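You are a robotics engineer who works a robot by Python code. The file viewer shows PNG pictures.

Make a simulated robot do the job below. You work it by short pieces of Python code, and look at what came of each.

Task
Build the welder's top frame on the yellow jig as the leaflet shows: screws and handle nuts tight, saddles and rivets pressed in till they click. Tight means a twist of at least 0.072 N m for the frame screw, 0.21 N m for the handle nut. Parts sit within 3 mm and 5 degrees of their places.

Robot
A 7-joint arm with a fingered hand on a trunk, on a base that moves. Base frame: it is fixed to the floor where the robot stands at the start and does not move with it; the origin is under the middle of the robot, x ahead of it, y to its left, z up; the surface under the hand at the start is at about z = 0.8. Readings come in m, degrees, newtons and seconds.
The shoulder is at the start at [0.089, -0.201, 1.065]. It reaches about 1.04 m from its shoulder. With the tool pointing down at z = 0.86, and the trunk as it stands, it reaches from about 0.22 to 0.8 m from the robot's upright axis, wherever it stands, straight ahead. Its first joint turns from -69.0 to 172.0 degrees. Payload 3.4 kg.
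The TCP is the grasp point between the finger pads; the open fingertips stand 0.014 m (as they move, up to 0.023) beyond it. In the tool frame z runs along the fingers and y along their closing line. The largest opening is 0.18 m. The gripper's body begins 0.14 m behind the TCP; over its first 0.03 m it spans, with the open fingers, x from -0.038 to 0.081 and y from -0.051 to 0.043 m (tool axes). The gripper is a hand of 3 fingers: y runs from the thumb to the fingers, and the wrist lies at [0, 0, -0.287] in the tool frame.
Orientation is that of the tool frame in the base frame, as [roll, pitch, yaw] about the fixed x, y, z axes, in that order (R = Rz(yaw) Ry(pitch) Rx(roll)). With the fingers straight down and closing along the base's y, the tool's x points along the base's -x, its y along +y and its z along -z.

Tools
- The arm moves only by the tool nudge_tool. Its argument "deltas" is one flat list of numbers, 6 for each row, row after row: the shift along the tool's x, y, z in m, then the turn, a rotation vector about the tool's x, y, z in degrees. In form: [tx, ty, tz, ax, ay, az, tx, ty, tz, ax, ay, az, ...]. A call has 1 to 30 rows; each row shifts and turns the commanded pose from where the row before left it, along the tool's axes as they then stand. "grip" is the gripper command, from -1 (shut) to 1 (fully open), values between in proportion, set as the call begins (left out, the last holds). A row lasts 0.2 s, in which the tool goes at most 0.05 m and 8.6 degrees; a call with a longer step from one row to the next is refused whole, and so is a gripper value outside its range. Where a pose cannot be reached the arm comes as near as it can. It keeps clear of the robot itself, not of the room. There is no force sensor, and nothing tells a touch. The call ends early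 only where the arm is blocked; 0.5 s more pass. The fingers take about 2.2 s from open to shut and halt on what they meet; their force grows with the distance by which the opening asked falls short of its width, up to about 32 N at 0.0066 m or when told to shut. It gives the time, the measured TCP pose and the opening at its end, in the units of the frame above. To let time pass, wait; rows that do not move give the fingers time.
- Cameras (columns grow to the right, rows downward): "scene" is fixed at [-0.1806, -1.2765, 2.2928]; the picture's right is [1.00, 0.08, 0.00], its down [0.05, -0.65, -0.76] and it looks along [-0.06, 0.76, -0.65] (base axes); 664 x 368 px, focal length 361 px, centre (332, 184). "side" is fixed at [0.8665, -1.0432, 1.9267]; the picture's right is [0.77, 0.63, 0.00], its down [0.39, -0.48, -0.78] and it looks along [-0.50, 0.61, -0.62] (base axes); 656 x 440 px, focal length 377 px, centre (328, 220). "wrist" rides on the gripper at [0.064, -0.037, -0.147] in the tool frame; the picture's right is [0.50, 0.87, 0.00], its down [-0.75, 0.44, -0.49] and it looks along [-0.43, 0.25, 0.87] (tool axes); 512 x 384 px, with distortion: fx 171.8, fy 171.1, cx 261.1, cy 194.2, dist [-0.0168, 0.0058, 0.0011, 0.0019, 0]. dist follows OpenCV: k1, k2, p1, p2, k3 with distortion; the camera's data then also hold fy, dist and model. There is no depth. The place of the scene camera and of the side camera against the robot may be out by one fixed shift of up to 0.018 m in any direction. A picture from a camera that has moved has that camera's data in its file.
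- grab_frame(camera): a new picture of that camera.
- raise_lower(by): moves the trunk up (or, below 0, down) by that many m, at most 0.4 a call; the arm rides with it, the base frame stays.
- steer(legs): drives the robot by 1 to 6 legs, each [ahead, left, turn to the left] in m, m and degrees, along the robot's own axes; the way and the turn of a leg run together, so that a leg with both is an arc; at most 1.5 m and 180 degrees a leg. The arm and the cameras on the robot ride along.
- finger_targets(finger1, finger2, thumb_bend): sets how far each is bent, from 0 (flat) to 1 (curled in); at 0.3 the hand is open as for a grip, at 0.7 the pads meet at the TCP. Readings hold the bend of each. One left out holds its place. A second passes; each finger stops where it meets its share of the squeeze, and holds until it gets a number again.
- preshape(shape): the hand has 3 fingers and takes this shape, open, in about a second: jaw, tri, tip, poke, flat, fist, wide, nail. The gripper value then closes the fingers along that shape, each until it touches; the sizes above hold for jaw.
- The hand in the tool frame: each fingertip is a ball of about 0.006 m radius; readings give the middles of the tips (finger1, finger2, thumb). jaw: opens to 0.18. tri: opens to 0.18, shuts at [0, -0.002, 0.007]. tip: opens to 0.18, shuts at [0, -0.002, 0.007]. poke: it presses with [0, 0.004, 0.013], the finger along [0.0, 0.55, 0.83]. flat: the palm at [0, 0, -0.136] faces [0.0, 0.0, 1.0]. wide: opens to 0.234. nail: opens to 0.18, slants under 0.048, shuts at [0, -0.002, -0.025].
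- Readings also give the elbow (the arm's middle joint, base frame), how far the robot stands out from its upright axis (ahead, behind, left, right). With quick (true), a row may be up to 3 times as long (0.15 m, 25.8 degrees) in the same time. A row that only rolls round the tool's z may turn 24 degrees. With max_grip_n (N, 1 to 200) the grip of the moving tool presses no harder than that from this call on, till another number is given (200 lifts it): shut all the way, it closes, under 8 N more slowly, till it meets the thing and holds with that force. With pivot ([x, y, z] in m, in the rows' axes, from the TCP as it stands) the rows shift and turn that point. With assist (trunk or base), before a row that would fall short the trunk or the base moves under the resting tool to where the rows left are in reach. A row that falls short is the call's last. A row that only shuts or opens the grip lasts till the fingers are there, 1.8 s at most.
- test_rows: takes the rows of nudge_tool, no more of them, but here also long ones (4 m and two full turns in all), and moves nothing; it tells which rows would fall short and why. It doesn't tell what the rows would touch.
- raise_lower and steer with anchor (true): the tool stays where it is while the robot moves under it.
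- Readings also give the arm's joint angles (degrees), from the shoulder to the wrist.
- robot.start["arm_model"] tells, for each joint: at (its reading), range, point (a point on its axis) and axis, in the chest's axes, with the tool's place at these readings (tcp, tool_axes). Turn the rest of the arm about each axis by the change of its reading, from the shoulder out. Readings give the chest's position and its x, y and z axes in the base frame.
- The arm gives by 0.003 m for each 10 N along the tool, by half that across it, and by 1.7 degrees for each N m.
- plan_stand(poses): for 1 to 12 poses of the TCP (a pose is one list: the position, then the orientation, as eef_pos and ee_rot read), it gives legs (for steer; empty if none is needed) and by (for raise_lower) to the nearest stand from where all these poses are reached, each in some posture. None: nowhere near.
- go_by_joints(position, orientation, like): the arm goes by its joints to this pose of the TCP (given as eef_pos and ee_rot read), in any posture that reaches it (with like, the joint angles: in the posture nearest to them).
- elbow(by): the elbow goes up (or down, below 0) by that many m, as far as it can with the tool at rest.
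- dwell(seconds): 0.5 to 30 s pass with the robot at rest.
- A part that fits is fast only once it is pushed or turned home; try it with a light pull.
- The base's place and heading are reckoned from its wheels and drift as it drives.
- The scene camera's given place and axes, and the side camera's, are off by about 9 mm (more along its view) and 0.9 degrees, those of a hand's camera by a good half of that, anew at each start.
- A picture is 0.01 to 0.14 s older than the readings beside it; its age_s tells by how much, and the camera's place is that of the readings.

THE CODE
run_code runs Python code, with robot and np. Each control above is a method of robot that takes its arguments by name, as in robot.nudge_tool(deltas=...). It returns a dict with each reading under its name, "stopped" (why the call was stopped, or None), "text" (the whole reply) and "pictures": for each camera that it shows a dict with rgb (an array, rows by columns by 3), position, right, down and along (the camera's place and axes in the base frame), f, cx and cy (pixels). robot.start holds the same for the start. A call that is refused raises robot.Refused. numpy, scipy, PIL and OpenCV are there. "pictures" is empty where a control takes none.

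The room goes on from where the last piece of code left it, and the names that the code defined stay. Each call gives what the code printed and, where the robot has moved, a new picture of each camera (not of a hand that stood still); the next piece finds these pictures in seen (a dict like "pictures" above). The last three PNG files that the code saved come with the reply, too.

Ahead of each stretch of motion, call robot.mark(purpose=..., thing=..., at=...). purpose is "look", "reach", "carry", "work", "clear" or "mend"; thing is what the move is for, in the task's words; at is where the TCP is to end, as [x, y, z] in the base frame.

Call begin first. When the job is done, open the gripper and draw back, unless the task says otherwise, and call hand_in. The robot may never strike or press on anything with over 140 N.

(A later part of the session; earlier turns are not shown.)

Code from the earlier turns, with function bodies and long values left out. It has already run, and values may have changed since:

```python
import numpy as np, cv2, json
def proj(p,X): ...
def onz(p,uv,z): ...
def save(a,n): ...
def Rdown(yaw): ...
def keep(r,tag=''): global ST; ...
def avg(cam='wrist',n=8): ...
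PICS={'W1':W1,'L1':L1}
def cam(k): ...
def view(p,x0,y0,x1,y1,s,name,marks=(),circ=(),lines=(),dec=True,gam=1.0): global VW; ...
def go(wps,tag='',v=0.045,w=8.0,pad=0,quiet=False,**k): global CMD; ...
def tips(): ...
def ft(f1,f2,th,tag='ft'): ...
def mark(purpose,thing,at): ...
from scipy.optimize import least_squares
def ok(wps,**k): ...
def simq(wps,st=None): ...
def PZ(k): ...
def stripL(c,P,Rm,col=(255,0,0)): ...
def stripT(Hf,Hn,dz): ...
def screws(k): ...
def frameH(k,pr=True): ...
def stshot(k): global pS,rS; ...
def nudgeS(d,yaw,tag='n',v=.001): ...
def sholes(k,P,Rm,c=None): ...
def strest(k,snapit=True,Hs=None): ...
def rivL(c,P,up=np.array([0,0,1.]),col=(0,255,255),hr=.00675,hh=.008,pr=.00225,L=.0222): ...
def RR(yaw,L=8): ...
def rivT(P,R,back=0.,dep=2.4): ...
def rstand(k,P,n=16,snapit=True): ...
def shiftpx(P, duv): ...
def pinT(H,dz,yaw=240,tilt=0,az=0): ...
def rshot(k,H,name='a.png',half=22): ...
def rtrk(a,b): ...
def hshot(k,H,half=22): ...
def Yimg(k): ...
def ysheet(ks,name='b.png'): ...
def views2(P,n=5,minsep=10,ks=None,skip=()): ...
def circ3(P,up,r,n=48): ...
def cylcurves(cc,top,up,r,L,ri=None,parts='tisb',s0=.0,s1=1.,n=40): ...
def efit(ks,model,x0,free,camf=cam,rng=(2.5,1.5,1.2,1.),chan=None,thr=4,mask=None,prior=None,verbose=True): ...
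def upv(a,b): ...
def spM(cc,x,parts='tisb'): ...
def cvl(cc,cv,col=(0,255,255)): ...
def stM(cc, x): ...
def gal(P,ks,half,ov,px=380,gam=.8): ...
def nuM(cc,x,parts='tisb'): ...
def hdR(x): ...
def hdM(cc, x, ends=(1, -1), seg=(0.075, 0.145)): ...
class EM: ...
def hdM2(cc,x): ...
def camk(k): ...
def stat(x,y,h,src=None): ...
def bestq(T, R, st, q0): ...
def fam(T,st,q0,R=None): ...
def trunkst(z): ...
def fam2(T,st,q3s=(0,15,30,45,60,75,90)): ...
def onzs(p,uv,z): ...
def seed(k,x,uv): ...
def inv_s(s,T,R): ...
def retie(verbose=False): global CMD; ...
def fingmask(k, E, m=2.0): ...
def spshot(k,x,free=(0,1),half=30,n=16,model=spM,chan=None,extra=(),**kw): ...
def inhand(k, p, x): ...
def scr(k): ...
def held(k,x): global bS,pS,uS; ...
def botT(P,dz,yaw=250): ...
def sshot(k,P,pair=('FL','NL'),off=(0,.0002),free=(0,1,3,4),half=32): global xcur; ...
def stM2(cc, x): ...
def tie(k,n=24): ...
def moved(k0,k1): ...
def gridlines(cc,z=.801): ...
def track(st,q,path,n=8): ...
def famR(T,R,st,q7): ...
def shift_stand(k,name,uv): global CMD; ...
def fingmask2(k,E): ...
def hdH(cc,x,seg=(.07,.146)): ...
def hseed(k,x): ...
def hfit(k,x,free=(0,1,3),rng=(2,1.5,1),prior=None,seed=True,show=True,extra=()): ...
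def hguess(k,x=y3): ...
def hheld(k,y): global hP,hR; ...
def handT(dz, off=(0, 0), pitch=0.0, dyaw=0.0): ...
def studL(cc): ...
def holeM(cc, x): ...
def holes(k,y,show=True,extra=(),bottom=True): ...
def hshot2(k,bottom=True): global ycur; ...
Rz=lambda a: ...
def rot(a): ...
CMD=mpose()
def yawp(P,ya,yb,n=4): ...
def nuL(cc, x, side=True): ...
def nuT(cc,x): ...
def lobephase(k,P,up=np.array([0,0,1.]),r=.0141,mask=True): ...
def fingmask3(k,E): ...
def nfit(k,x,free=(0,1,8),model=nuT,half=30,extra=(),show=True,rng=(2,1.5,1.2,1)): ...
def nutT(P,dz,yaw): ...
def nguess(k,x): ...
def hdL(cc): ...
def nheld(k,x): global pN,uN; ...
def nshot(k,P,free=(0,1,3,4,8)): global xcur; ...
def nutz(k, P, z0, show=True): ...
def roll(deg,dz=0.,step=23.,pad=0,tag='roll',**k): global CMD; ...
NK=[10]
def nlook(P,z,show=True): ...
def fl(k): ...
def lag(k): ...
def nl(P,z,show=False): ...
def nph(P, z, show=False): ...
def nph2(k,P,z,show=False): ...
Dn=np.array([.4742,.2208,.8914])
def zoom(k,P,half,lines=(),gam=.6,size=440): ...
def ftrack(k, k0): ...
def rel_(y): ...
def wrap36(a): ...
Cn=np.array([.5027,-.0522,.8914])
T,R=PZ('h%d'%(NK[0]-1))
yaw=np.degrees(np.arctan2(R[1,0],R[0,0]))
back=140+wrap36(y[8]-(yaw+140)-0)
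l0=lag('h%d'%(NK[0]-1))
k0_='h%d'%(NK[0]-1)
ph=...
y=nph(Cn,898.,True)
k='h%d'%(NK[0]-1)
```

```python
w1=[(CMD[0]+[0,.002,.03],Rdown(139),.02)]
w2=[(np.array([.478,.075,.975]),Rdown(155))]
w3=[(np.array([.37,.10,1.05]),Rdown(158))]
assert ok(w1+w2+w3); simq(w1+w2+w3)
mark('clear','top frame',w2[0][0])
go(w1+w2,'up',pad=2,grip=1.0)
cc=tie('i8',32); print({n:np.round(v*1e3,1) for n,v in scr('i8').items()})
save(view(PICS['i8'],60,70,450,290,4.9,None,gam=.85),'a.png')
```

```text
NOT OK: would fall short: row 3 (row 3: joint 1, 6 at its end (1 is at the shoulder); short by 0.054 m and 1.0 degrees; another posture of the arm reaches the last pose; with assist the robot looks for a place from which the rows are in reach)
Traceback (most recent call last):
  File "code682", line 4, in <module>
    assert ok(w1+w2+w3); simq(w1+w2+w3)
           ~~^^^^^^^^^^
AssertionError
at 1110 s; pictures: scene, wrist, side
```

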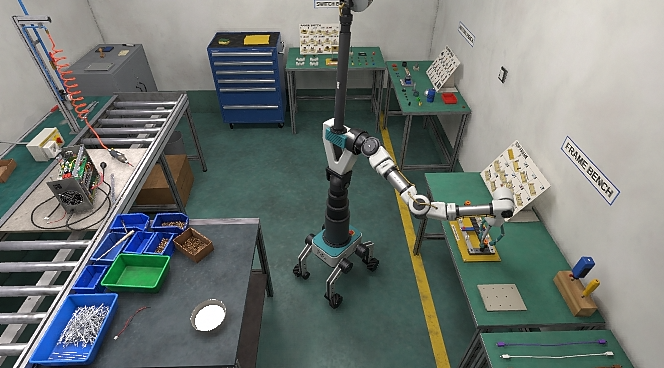

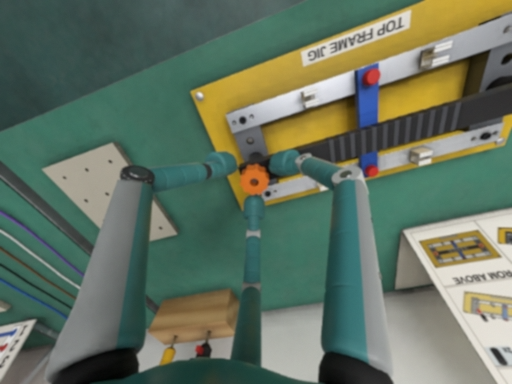

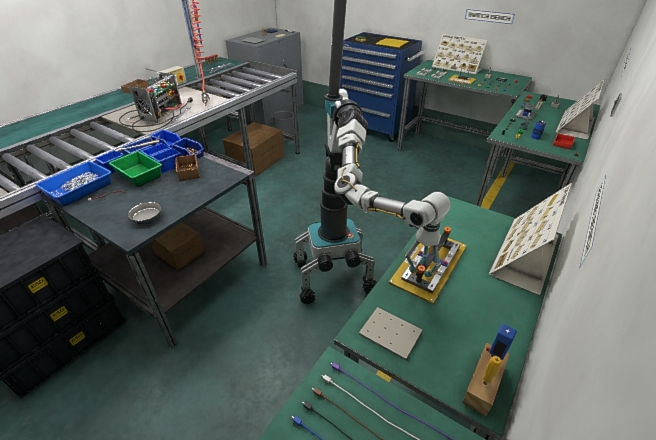

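```python
w2=[(np.array([.482,.075,.97]),Rdown(155))]
simq(w1+w2); assert ok(w1+w2)
mark('clear','top frame',w2[0][0])
go(w1+w2,'up',pad=3,grip=1.0)
cc=tie('i8',32); print({n:np.round(v*1e3,1) for n,v in scr('i8').items()})
save(view(PICS['i8'],60,70,450,290,4.9,None,gam=.85),'a.png')
```

```text
[501 -52 927] [ -45   67   85   59 -122  109  123] e 0.0000 elbow [ 0.16 -0.04  1.12] min z 1.11 wrist [ 0.5  -0.05  1.21]
[482  75 970] [ -44   69   79   76 -113  114  128] e 0.0000 elbow [ 0.17 -0.03  1.12] min z 1.12 wrist [0.48 0.08 1.26]
t 1112.1 pos [483.4  78.  970.5] w 0.1798 q [ -43   68   80   78 -114  116  128] err [1.4 3.  0.5] [ 0.11 -0.31  0.38]
i8 t 1112.1 JcLn-JcLf:25 JcLf-JcRf:60 JcRf-JcRn:25 JcRn-JcLn:50  pose [483.3  77.3 970.4] pose-cmd [1.3 2.3 0.4] [[84.0, 48.1, 7.5], [-82.7, 48.0, 7.2], [0.6, -97.6, 7.3]]
{'NR': array([452.5, -57.4, 831.5]), 'FR': array([555.7, -46. , 831.5]), 'FL': array([526.2, 226.6, 831.5])}
at 1112 s; pictures: scene, wrist, side, a.png
```

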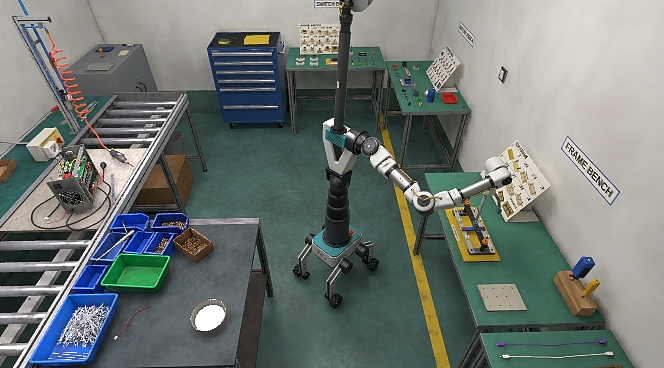

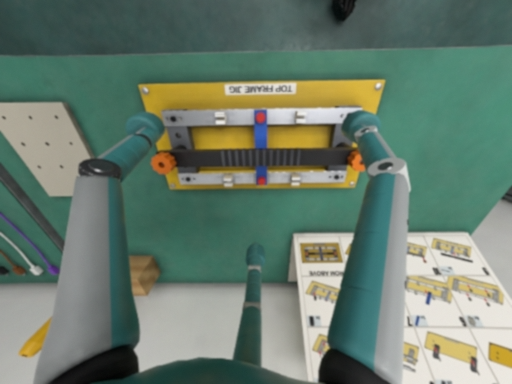

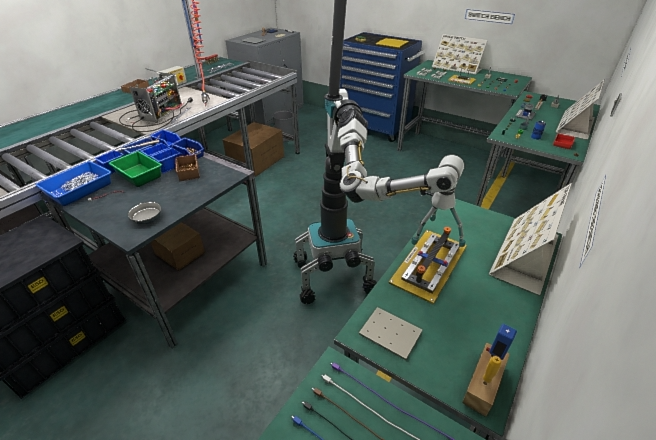

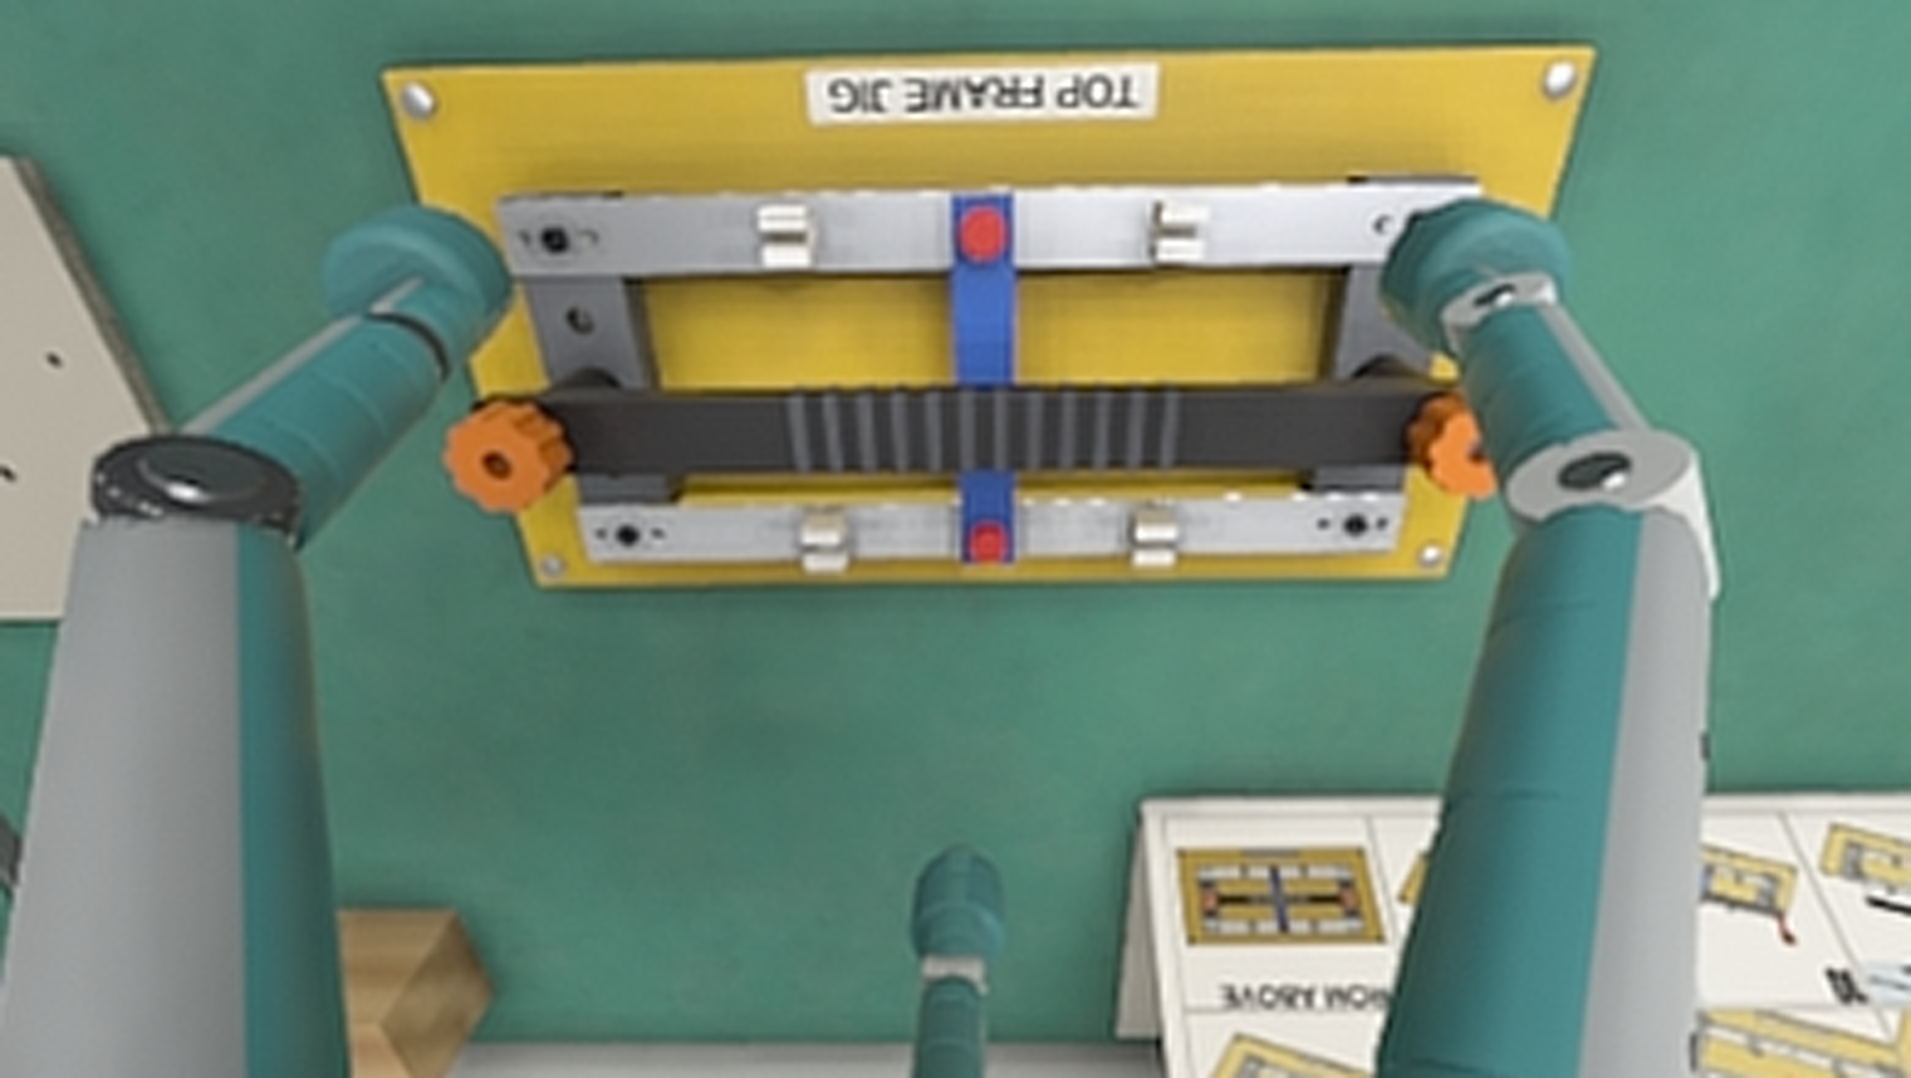

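```python
def redc(k,P):
    cc=cam(k); u=proj(cc,P); im=PICS[k]['f32']; r=14; x0,y0=int(u[0])-r,int(u[1])-r
    if x0<0 or y0<0 or x0+2*r>511 or y0+2*r>383: return None
    p=im[y0:y0+2*r+1,x0:x0+2*r+1]; w=np.clip((p[...,0]-np.maximum(p[...,1],p[...,2])-50)/40,0,1)*(p[...,1]<110)
    if w.sum()<15: return None
    yy,xx=np.mgrid[:2*r+1,:2*r+1]; return np.array([(w*xx).sum()/w.sum()+x0,(w*yy).sum()/w.sum()+y0]),w.sum()
mid=np.array([.489,.0845,.845]); b=np.array([.995,.101,0])
for nm,P in [('near',mid-b*.052),('far',mid+b*.052)]:
    for ks in (['h24','h37','h38','h46'],['i4','h89','h95','i8']):
        o=[(k,redc(k,P)) for k in ks]; o=[(k,v[0]) for k,v in o if v]
        r=least_squares(lambda x:np.concatenate([proj(cam(k),x*1e-3)-u for k,u in o]),P*1e3,loss='soft_l1',f_scale=.3); print(nm,[k for k,_ in o],np.round(r.x,1),np.round(np.abs(r.fun).max(),1))
for k in ['h46','i1','h65','h92','i8']:
    try: print(k,np.round(lobephase(k,np.r_[Dn[:2],.898]),1))
    except Exception as e: print(k,e)
def rect(k,cen,z,W,H,s=6):
    # view straightened onto the plane z, frame's long axis across
    a=np.array([.101,-.995,0]); cc=cam(k); X,Y=np.meshgrid(np.arange(-W/2,W/2,1/s),np.arange(-H/2,H/2,1/s)); P=np.r_[cen[:2],z]+(X[...,None]*a-Y[...,None]*b)*1e-3
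    uv=proj(cc,P.reshape(-1,3)).reshape(*X.shape,2).astype(np.float32); return np.clip(cv2.remap(PICS[k]['f32'].astype(np.float32),uv[...,0],uv[...,1],cv2.INTER_CUBIC),0,255).astype(np.uint8)
save(np.vstack([rect('i8',mid,.830,380,170,5),rect('h95',mid,.830,380,170,5)]),'a.png')
```

```text
near ['h24', 'h37', 'h38', 'h46'] [436.3  79.2 846. ] 0.7
near ['i4', 'h95', 'i8'] [437.2  78.4 847.3] 0.4
far ['h37', 'h38'] [540.2  90.3 845.8] 0.2
far ['i4', 'h89', 'h95', 'i8'] [540.4  89.4 846.9] 0.4
h46 [-16.4   6. ]
i1 [-13.4   4.2]
h65 [-17.9  10.8]
h92 [-15.8   3.6]
i8 [-12.2   3.3]
at 1112 s; pictures: a.png
```

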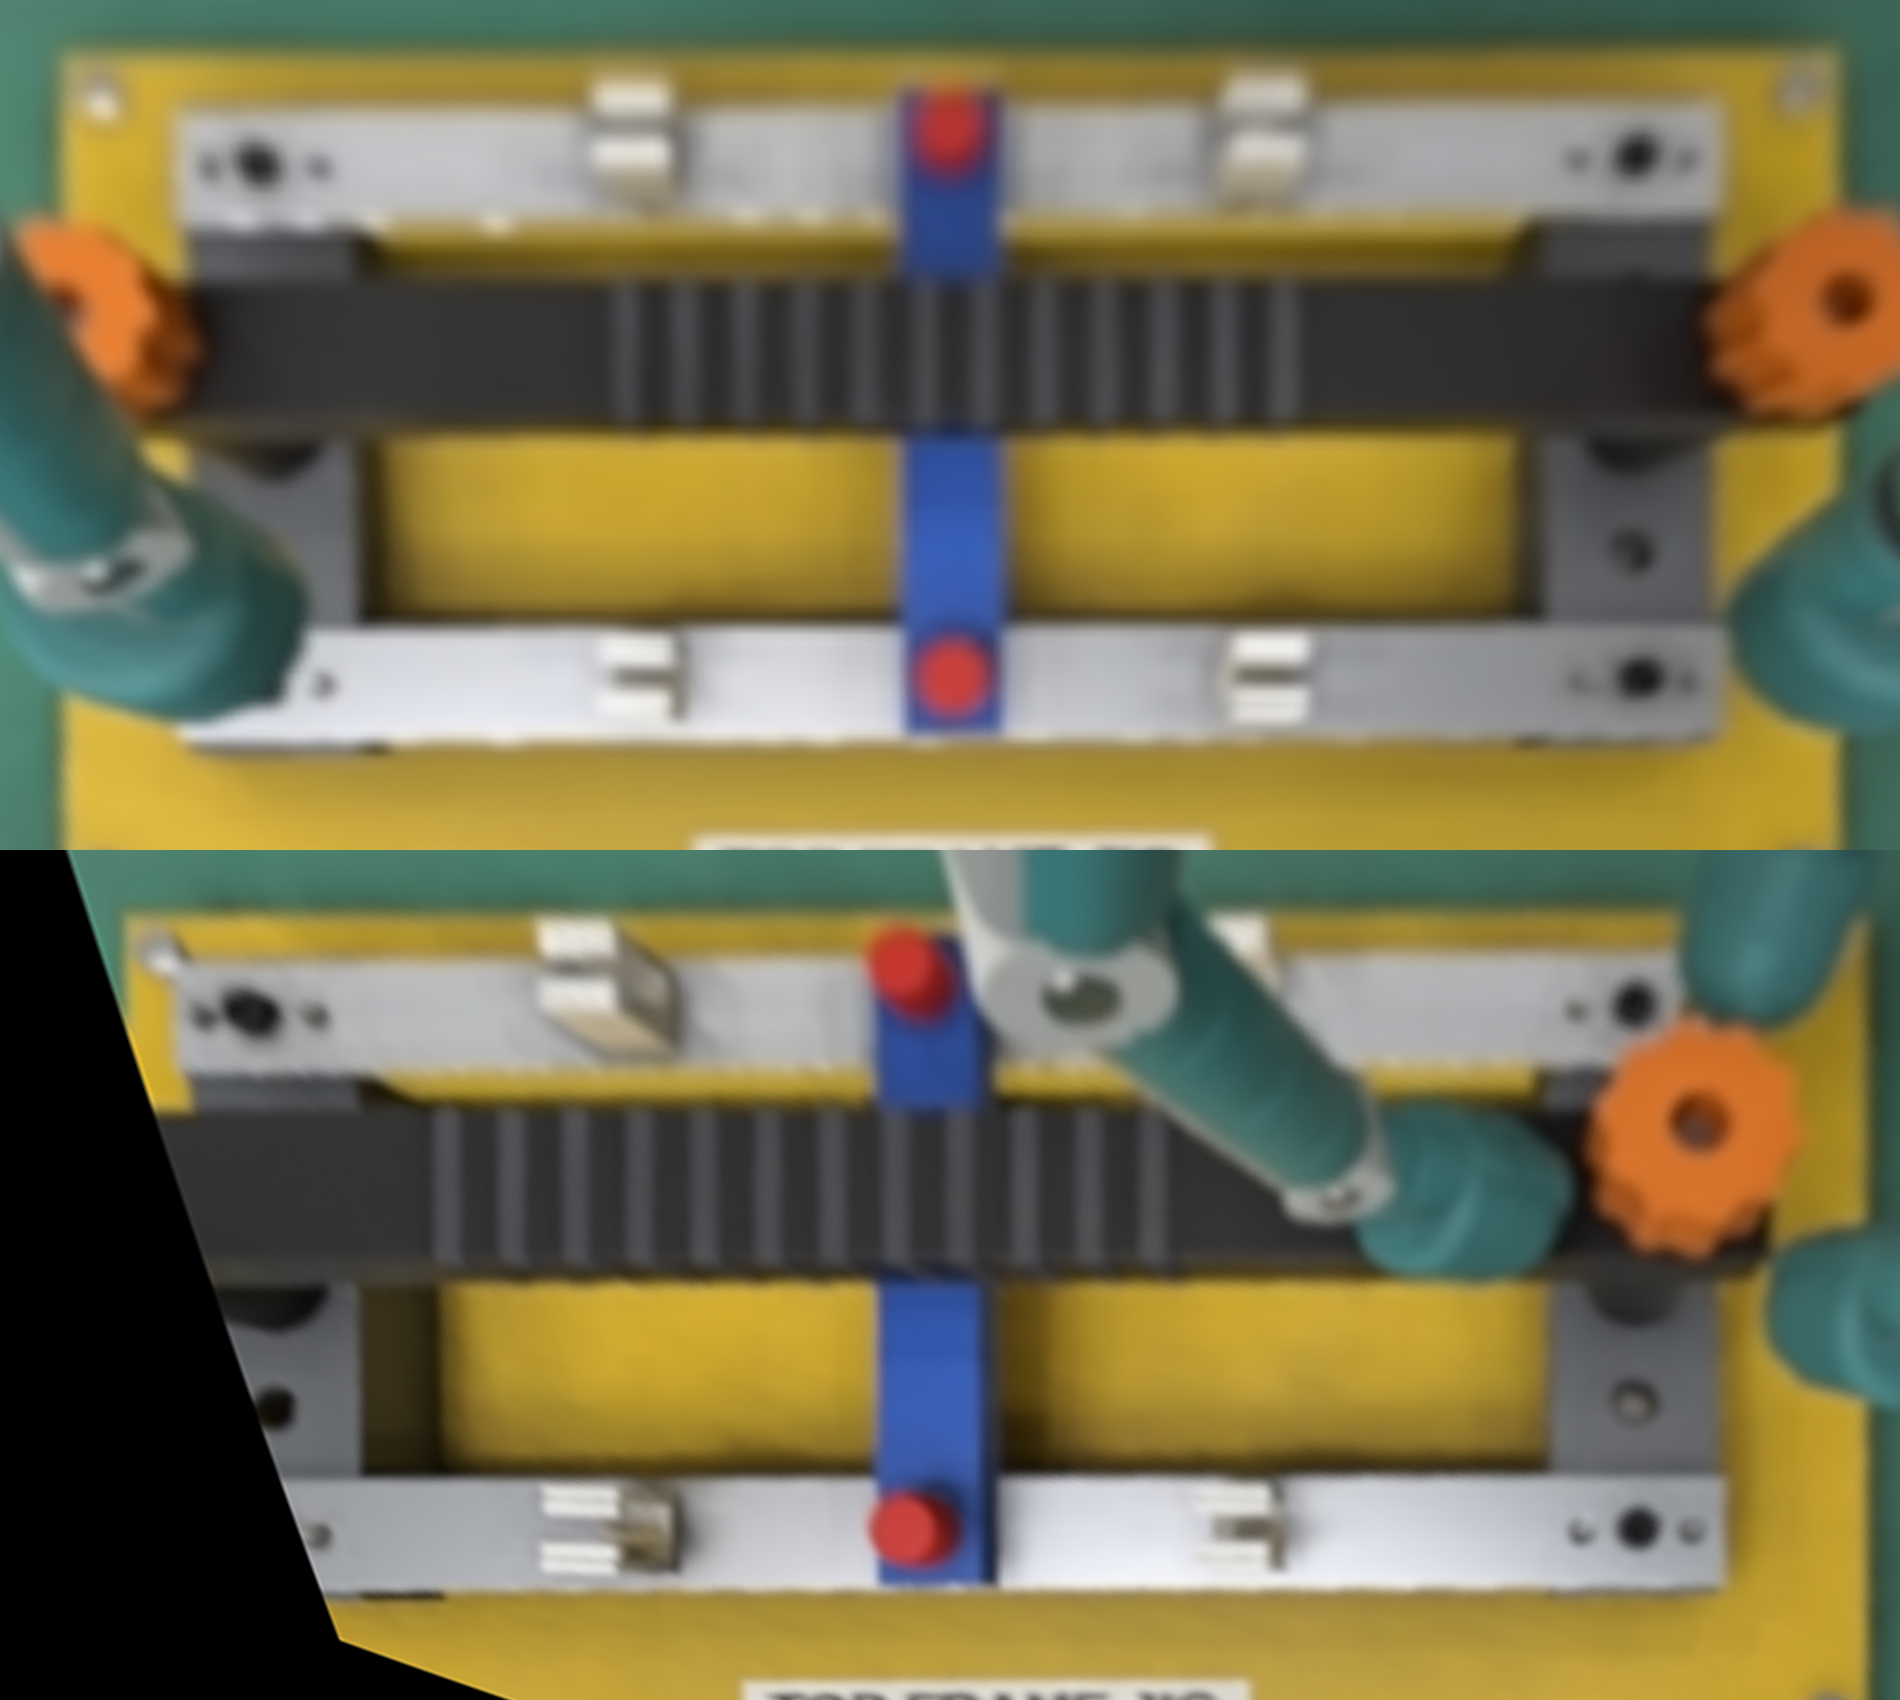

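```python
for k in ['h47','h51','h59','h64','h89','h56','h83','h95']:
    s=scr(k); cc=cam(k); out=[]
    for nm,P,sn in [('near',mid-b*.052,'NR'),('far',mid+b*.052,'FR')]:
        v=redc(k,P)
        if v and sn in s: out.append((nm,np.round((onz(cc,v[0],.8465)-s[sn])[:2]*1e3,1).tolist(),int(v[1])))
    print(k,out)
ims=[]
for k in ['h51','h89']:
    ims.append(np.hstack([zoom(k,P,22,size=316,gam=.9) for P in [mid-b*.052,mid+b*.052]+[mid+b*.052*i+np.array([.101,-.995,0])*.063*j for i in(-1,1) for j in (1,)]]))
save(np.vstack(ims),'a.png')
```

```text
h47 [('far', [-13.3, 135.6], 175)]
h51 [('far', [-13.8, 136.3], 192)]
h59 [('far', [-14.5, 136.3], 184)]
h64 [('far', [-14.3, 136.4], 181)]
h89 [('far', [-14.2, 136.2], 177)]
h56 [('near', [-15.3, 136.0], 170), ('far', [-14.9, 136.0], 94)]
h83 [('near', [-14.7, 136.3], 206), ('far', [-14.2, 136.1], 124)]
h95 [('near', [-15.3, 136.2], 171), ('far', [-14.9, 135.9], 95)]
Traceback (most recent call last):
  File "code685", line 9, in <module>
    ims.append(np.hstack([zoom(k,P,22,size=316,gam=.9) for P in [mid-b*.052,mid+b*.052]+[mid+b*.052*i+np.array([.101,-.995,0])*.063*j for i in(-1,1) for j in (1,)]]))
               ~~~~~~~~~^^^^^^^^^^^^^^^^^^^^^^^^^^^^^^^^^^^^^^^^^^^^^^^^^^^^^^^^^^^^^^^^^^^^^^^^^^^^^^^^^^^^^^^^^^^^^^^^^^^^^^^^^^^^^^^^^^^^^^^^^^^^^^^^^^^^^^^^^^^^^
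ValueError: all the input array dimensions except for the concatenation axis must match exactly, but along dimension 0, the array at index 0 has size 158 and the array at index 1 has size 316
at 1112 s; pictures: none, as the robot has not moved
```

```python
mark('clear','top frame',CMD[0]+[0,0,.12])
r=keep(robot.raise_lower(by=0.12),'up'); print(r['stopped'],r['eef_pos'],r['gripper_width'],r['time'])
p=avg('side',16); save(cv2.resize(np.clip(p['f32'][160:440,320:620],0,255).astype(np.uint8),None,fx=4,fy=4,interpolation=cv2.INTER_CUBIC),'a.png')
p=avg('wrist',16); save(cv2.resize(np.clip(p['f32'],0,255).astype(np.uint8),None,fx=3,fy=3,interpolation=cv2.INTER_CUBIC),'b.png')
s0=robot.start['pictures']['side']['rgb']; save(cv2.resize(s0[160:440,320:620],None,fx=4,fy=4,interpolation=cv2.INTER_CUBIC),'c.png')
```

```text
None [0.4827, 0.0748, 1.0902] 0.1798 1114.0
at 1114 s; pictures: scene, wrist, side, a.png, b.png, c.png
```

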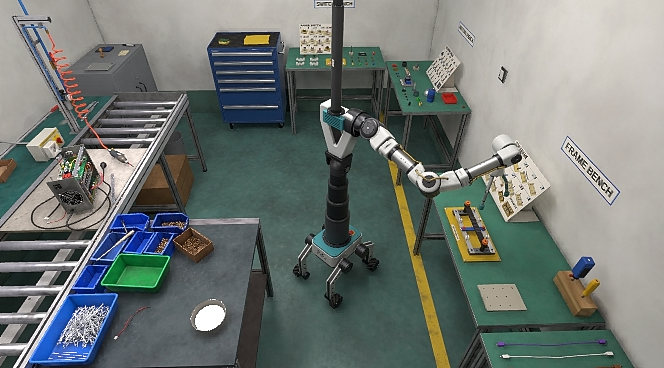

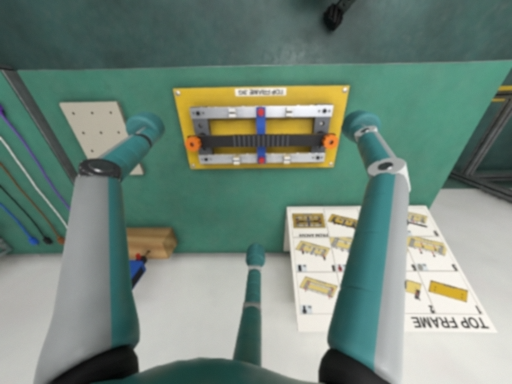

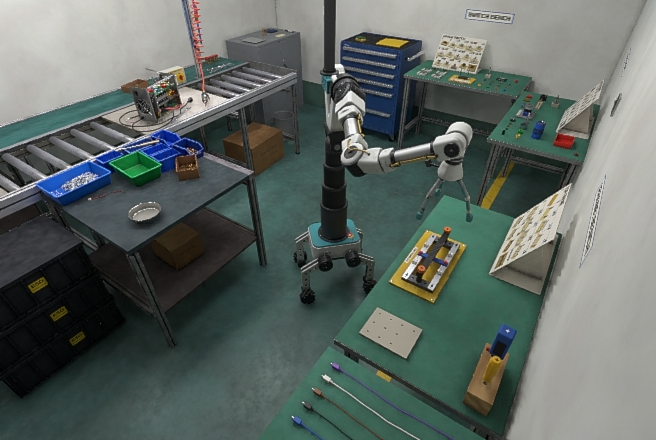

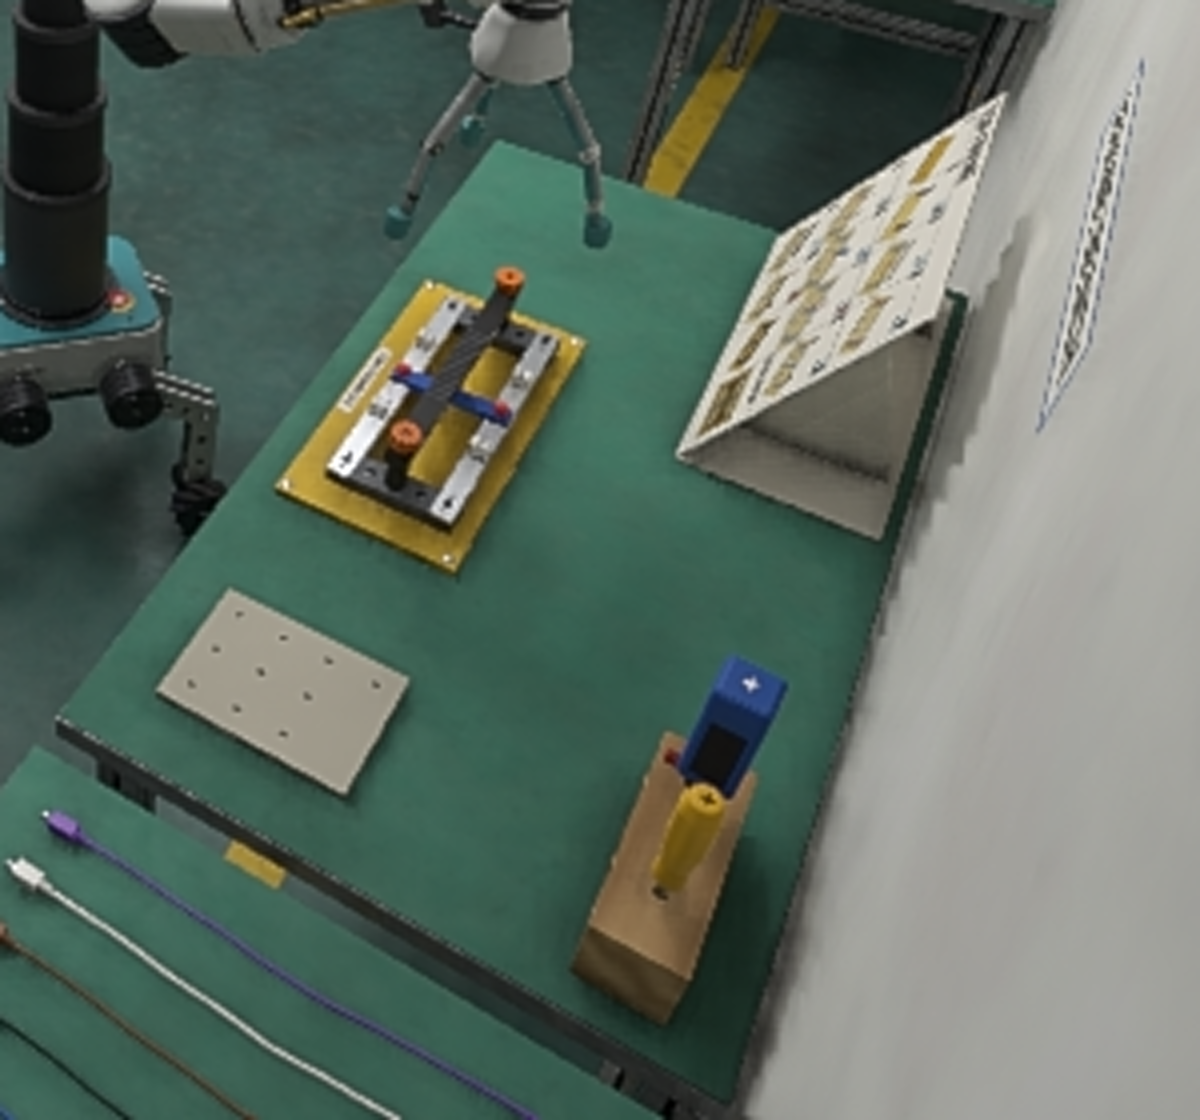

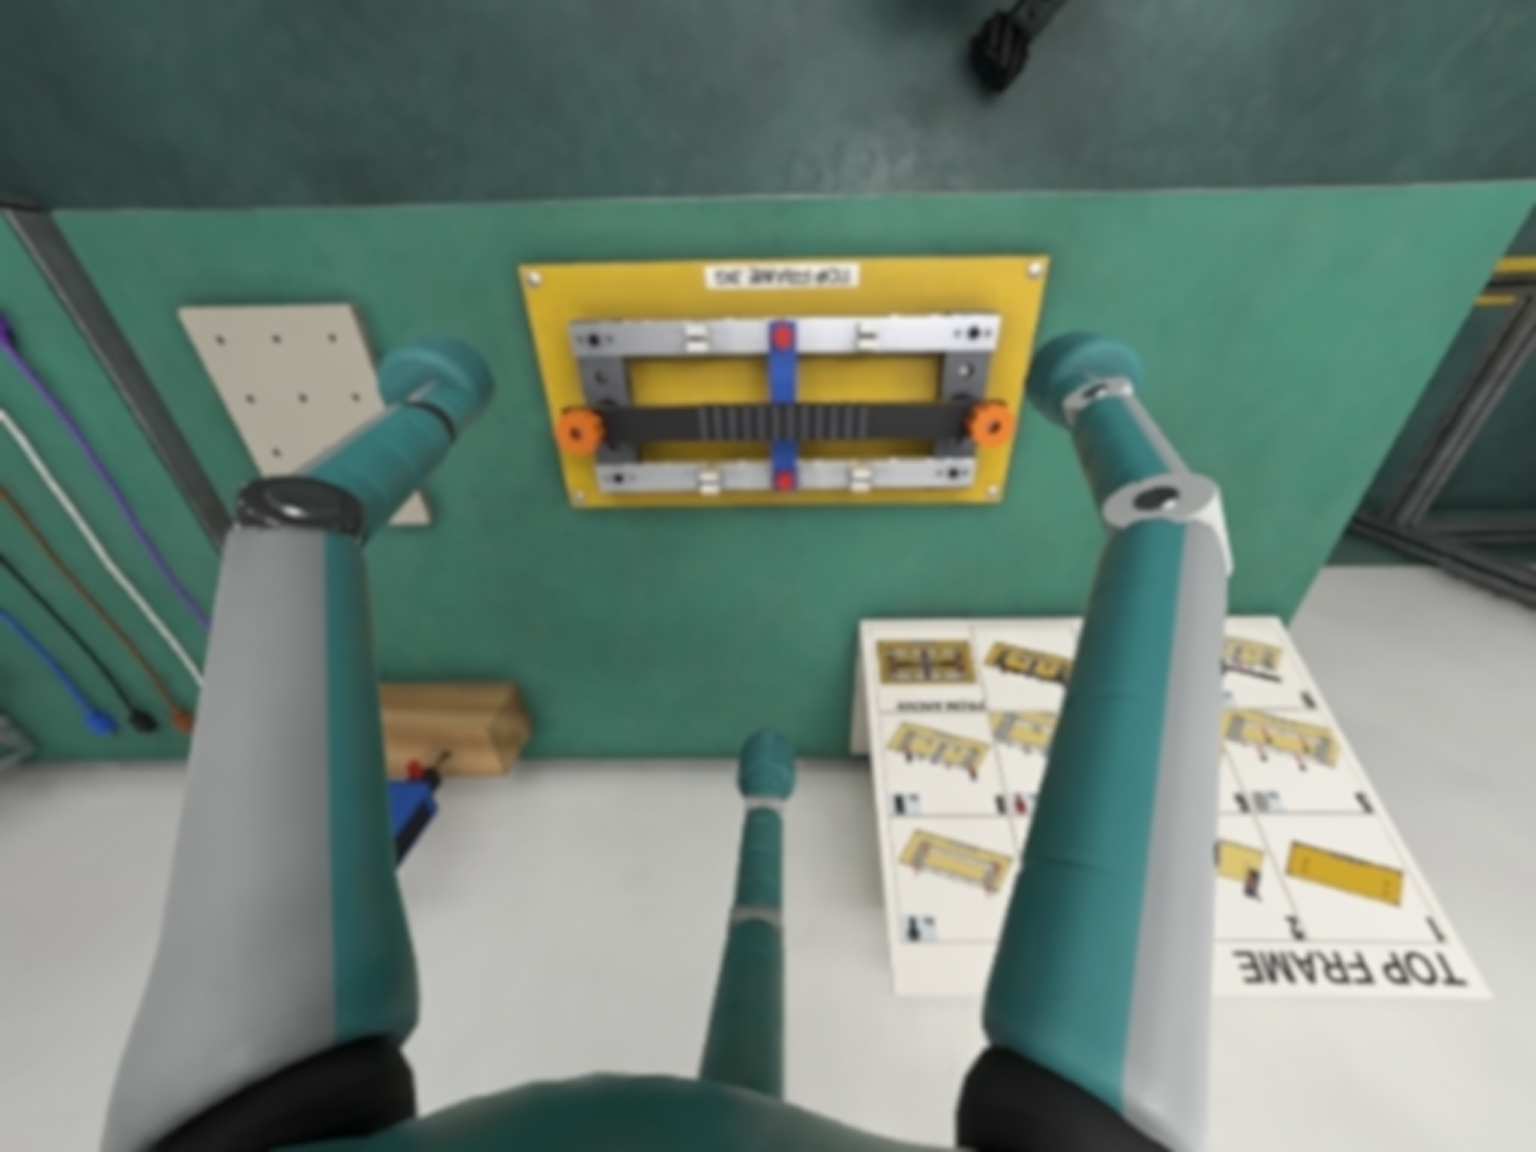

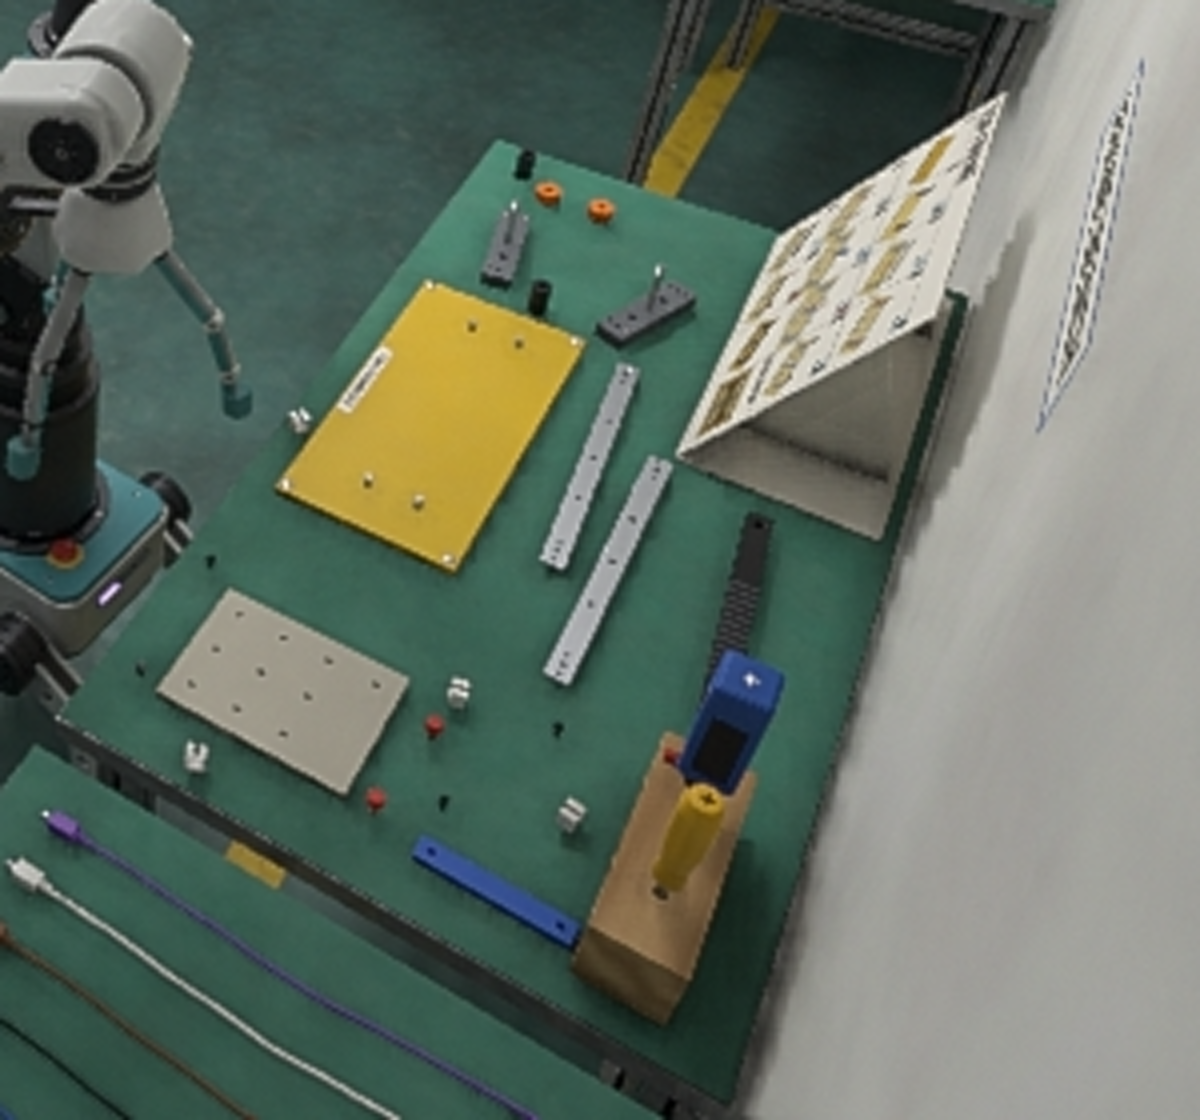

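Request:
hand_in()

```text
Handed in.
```

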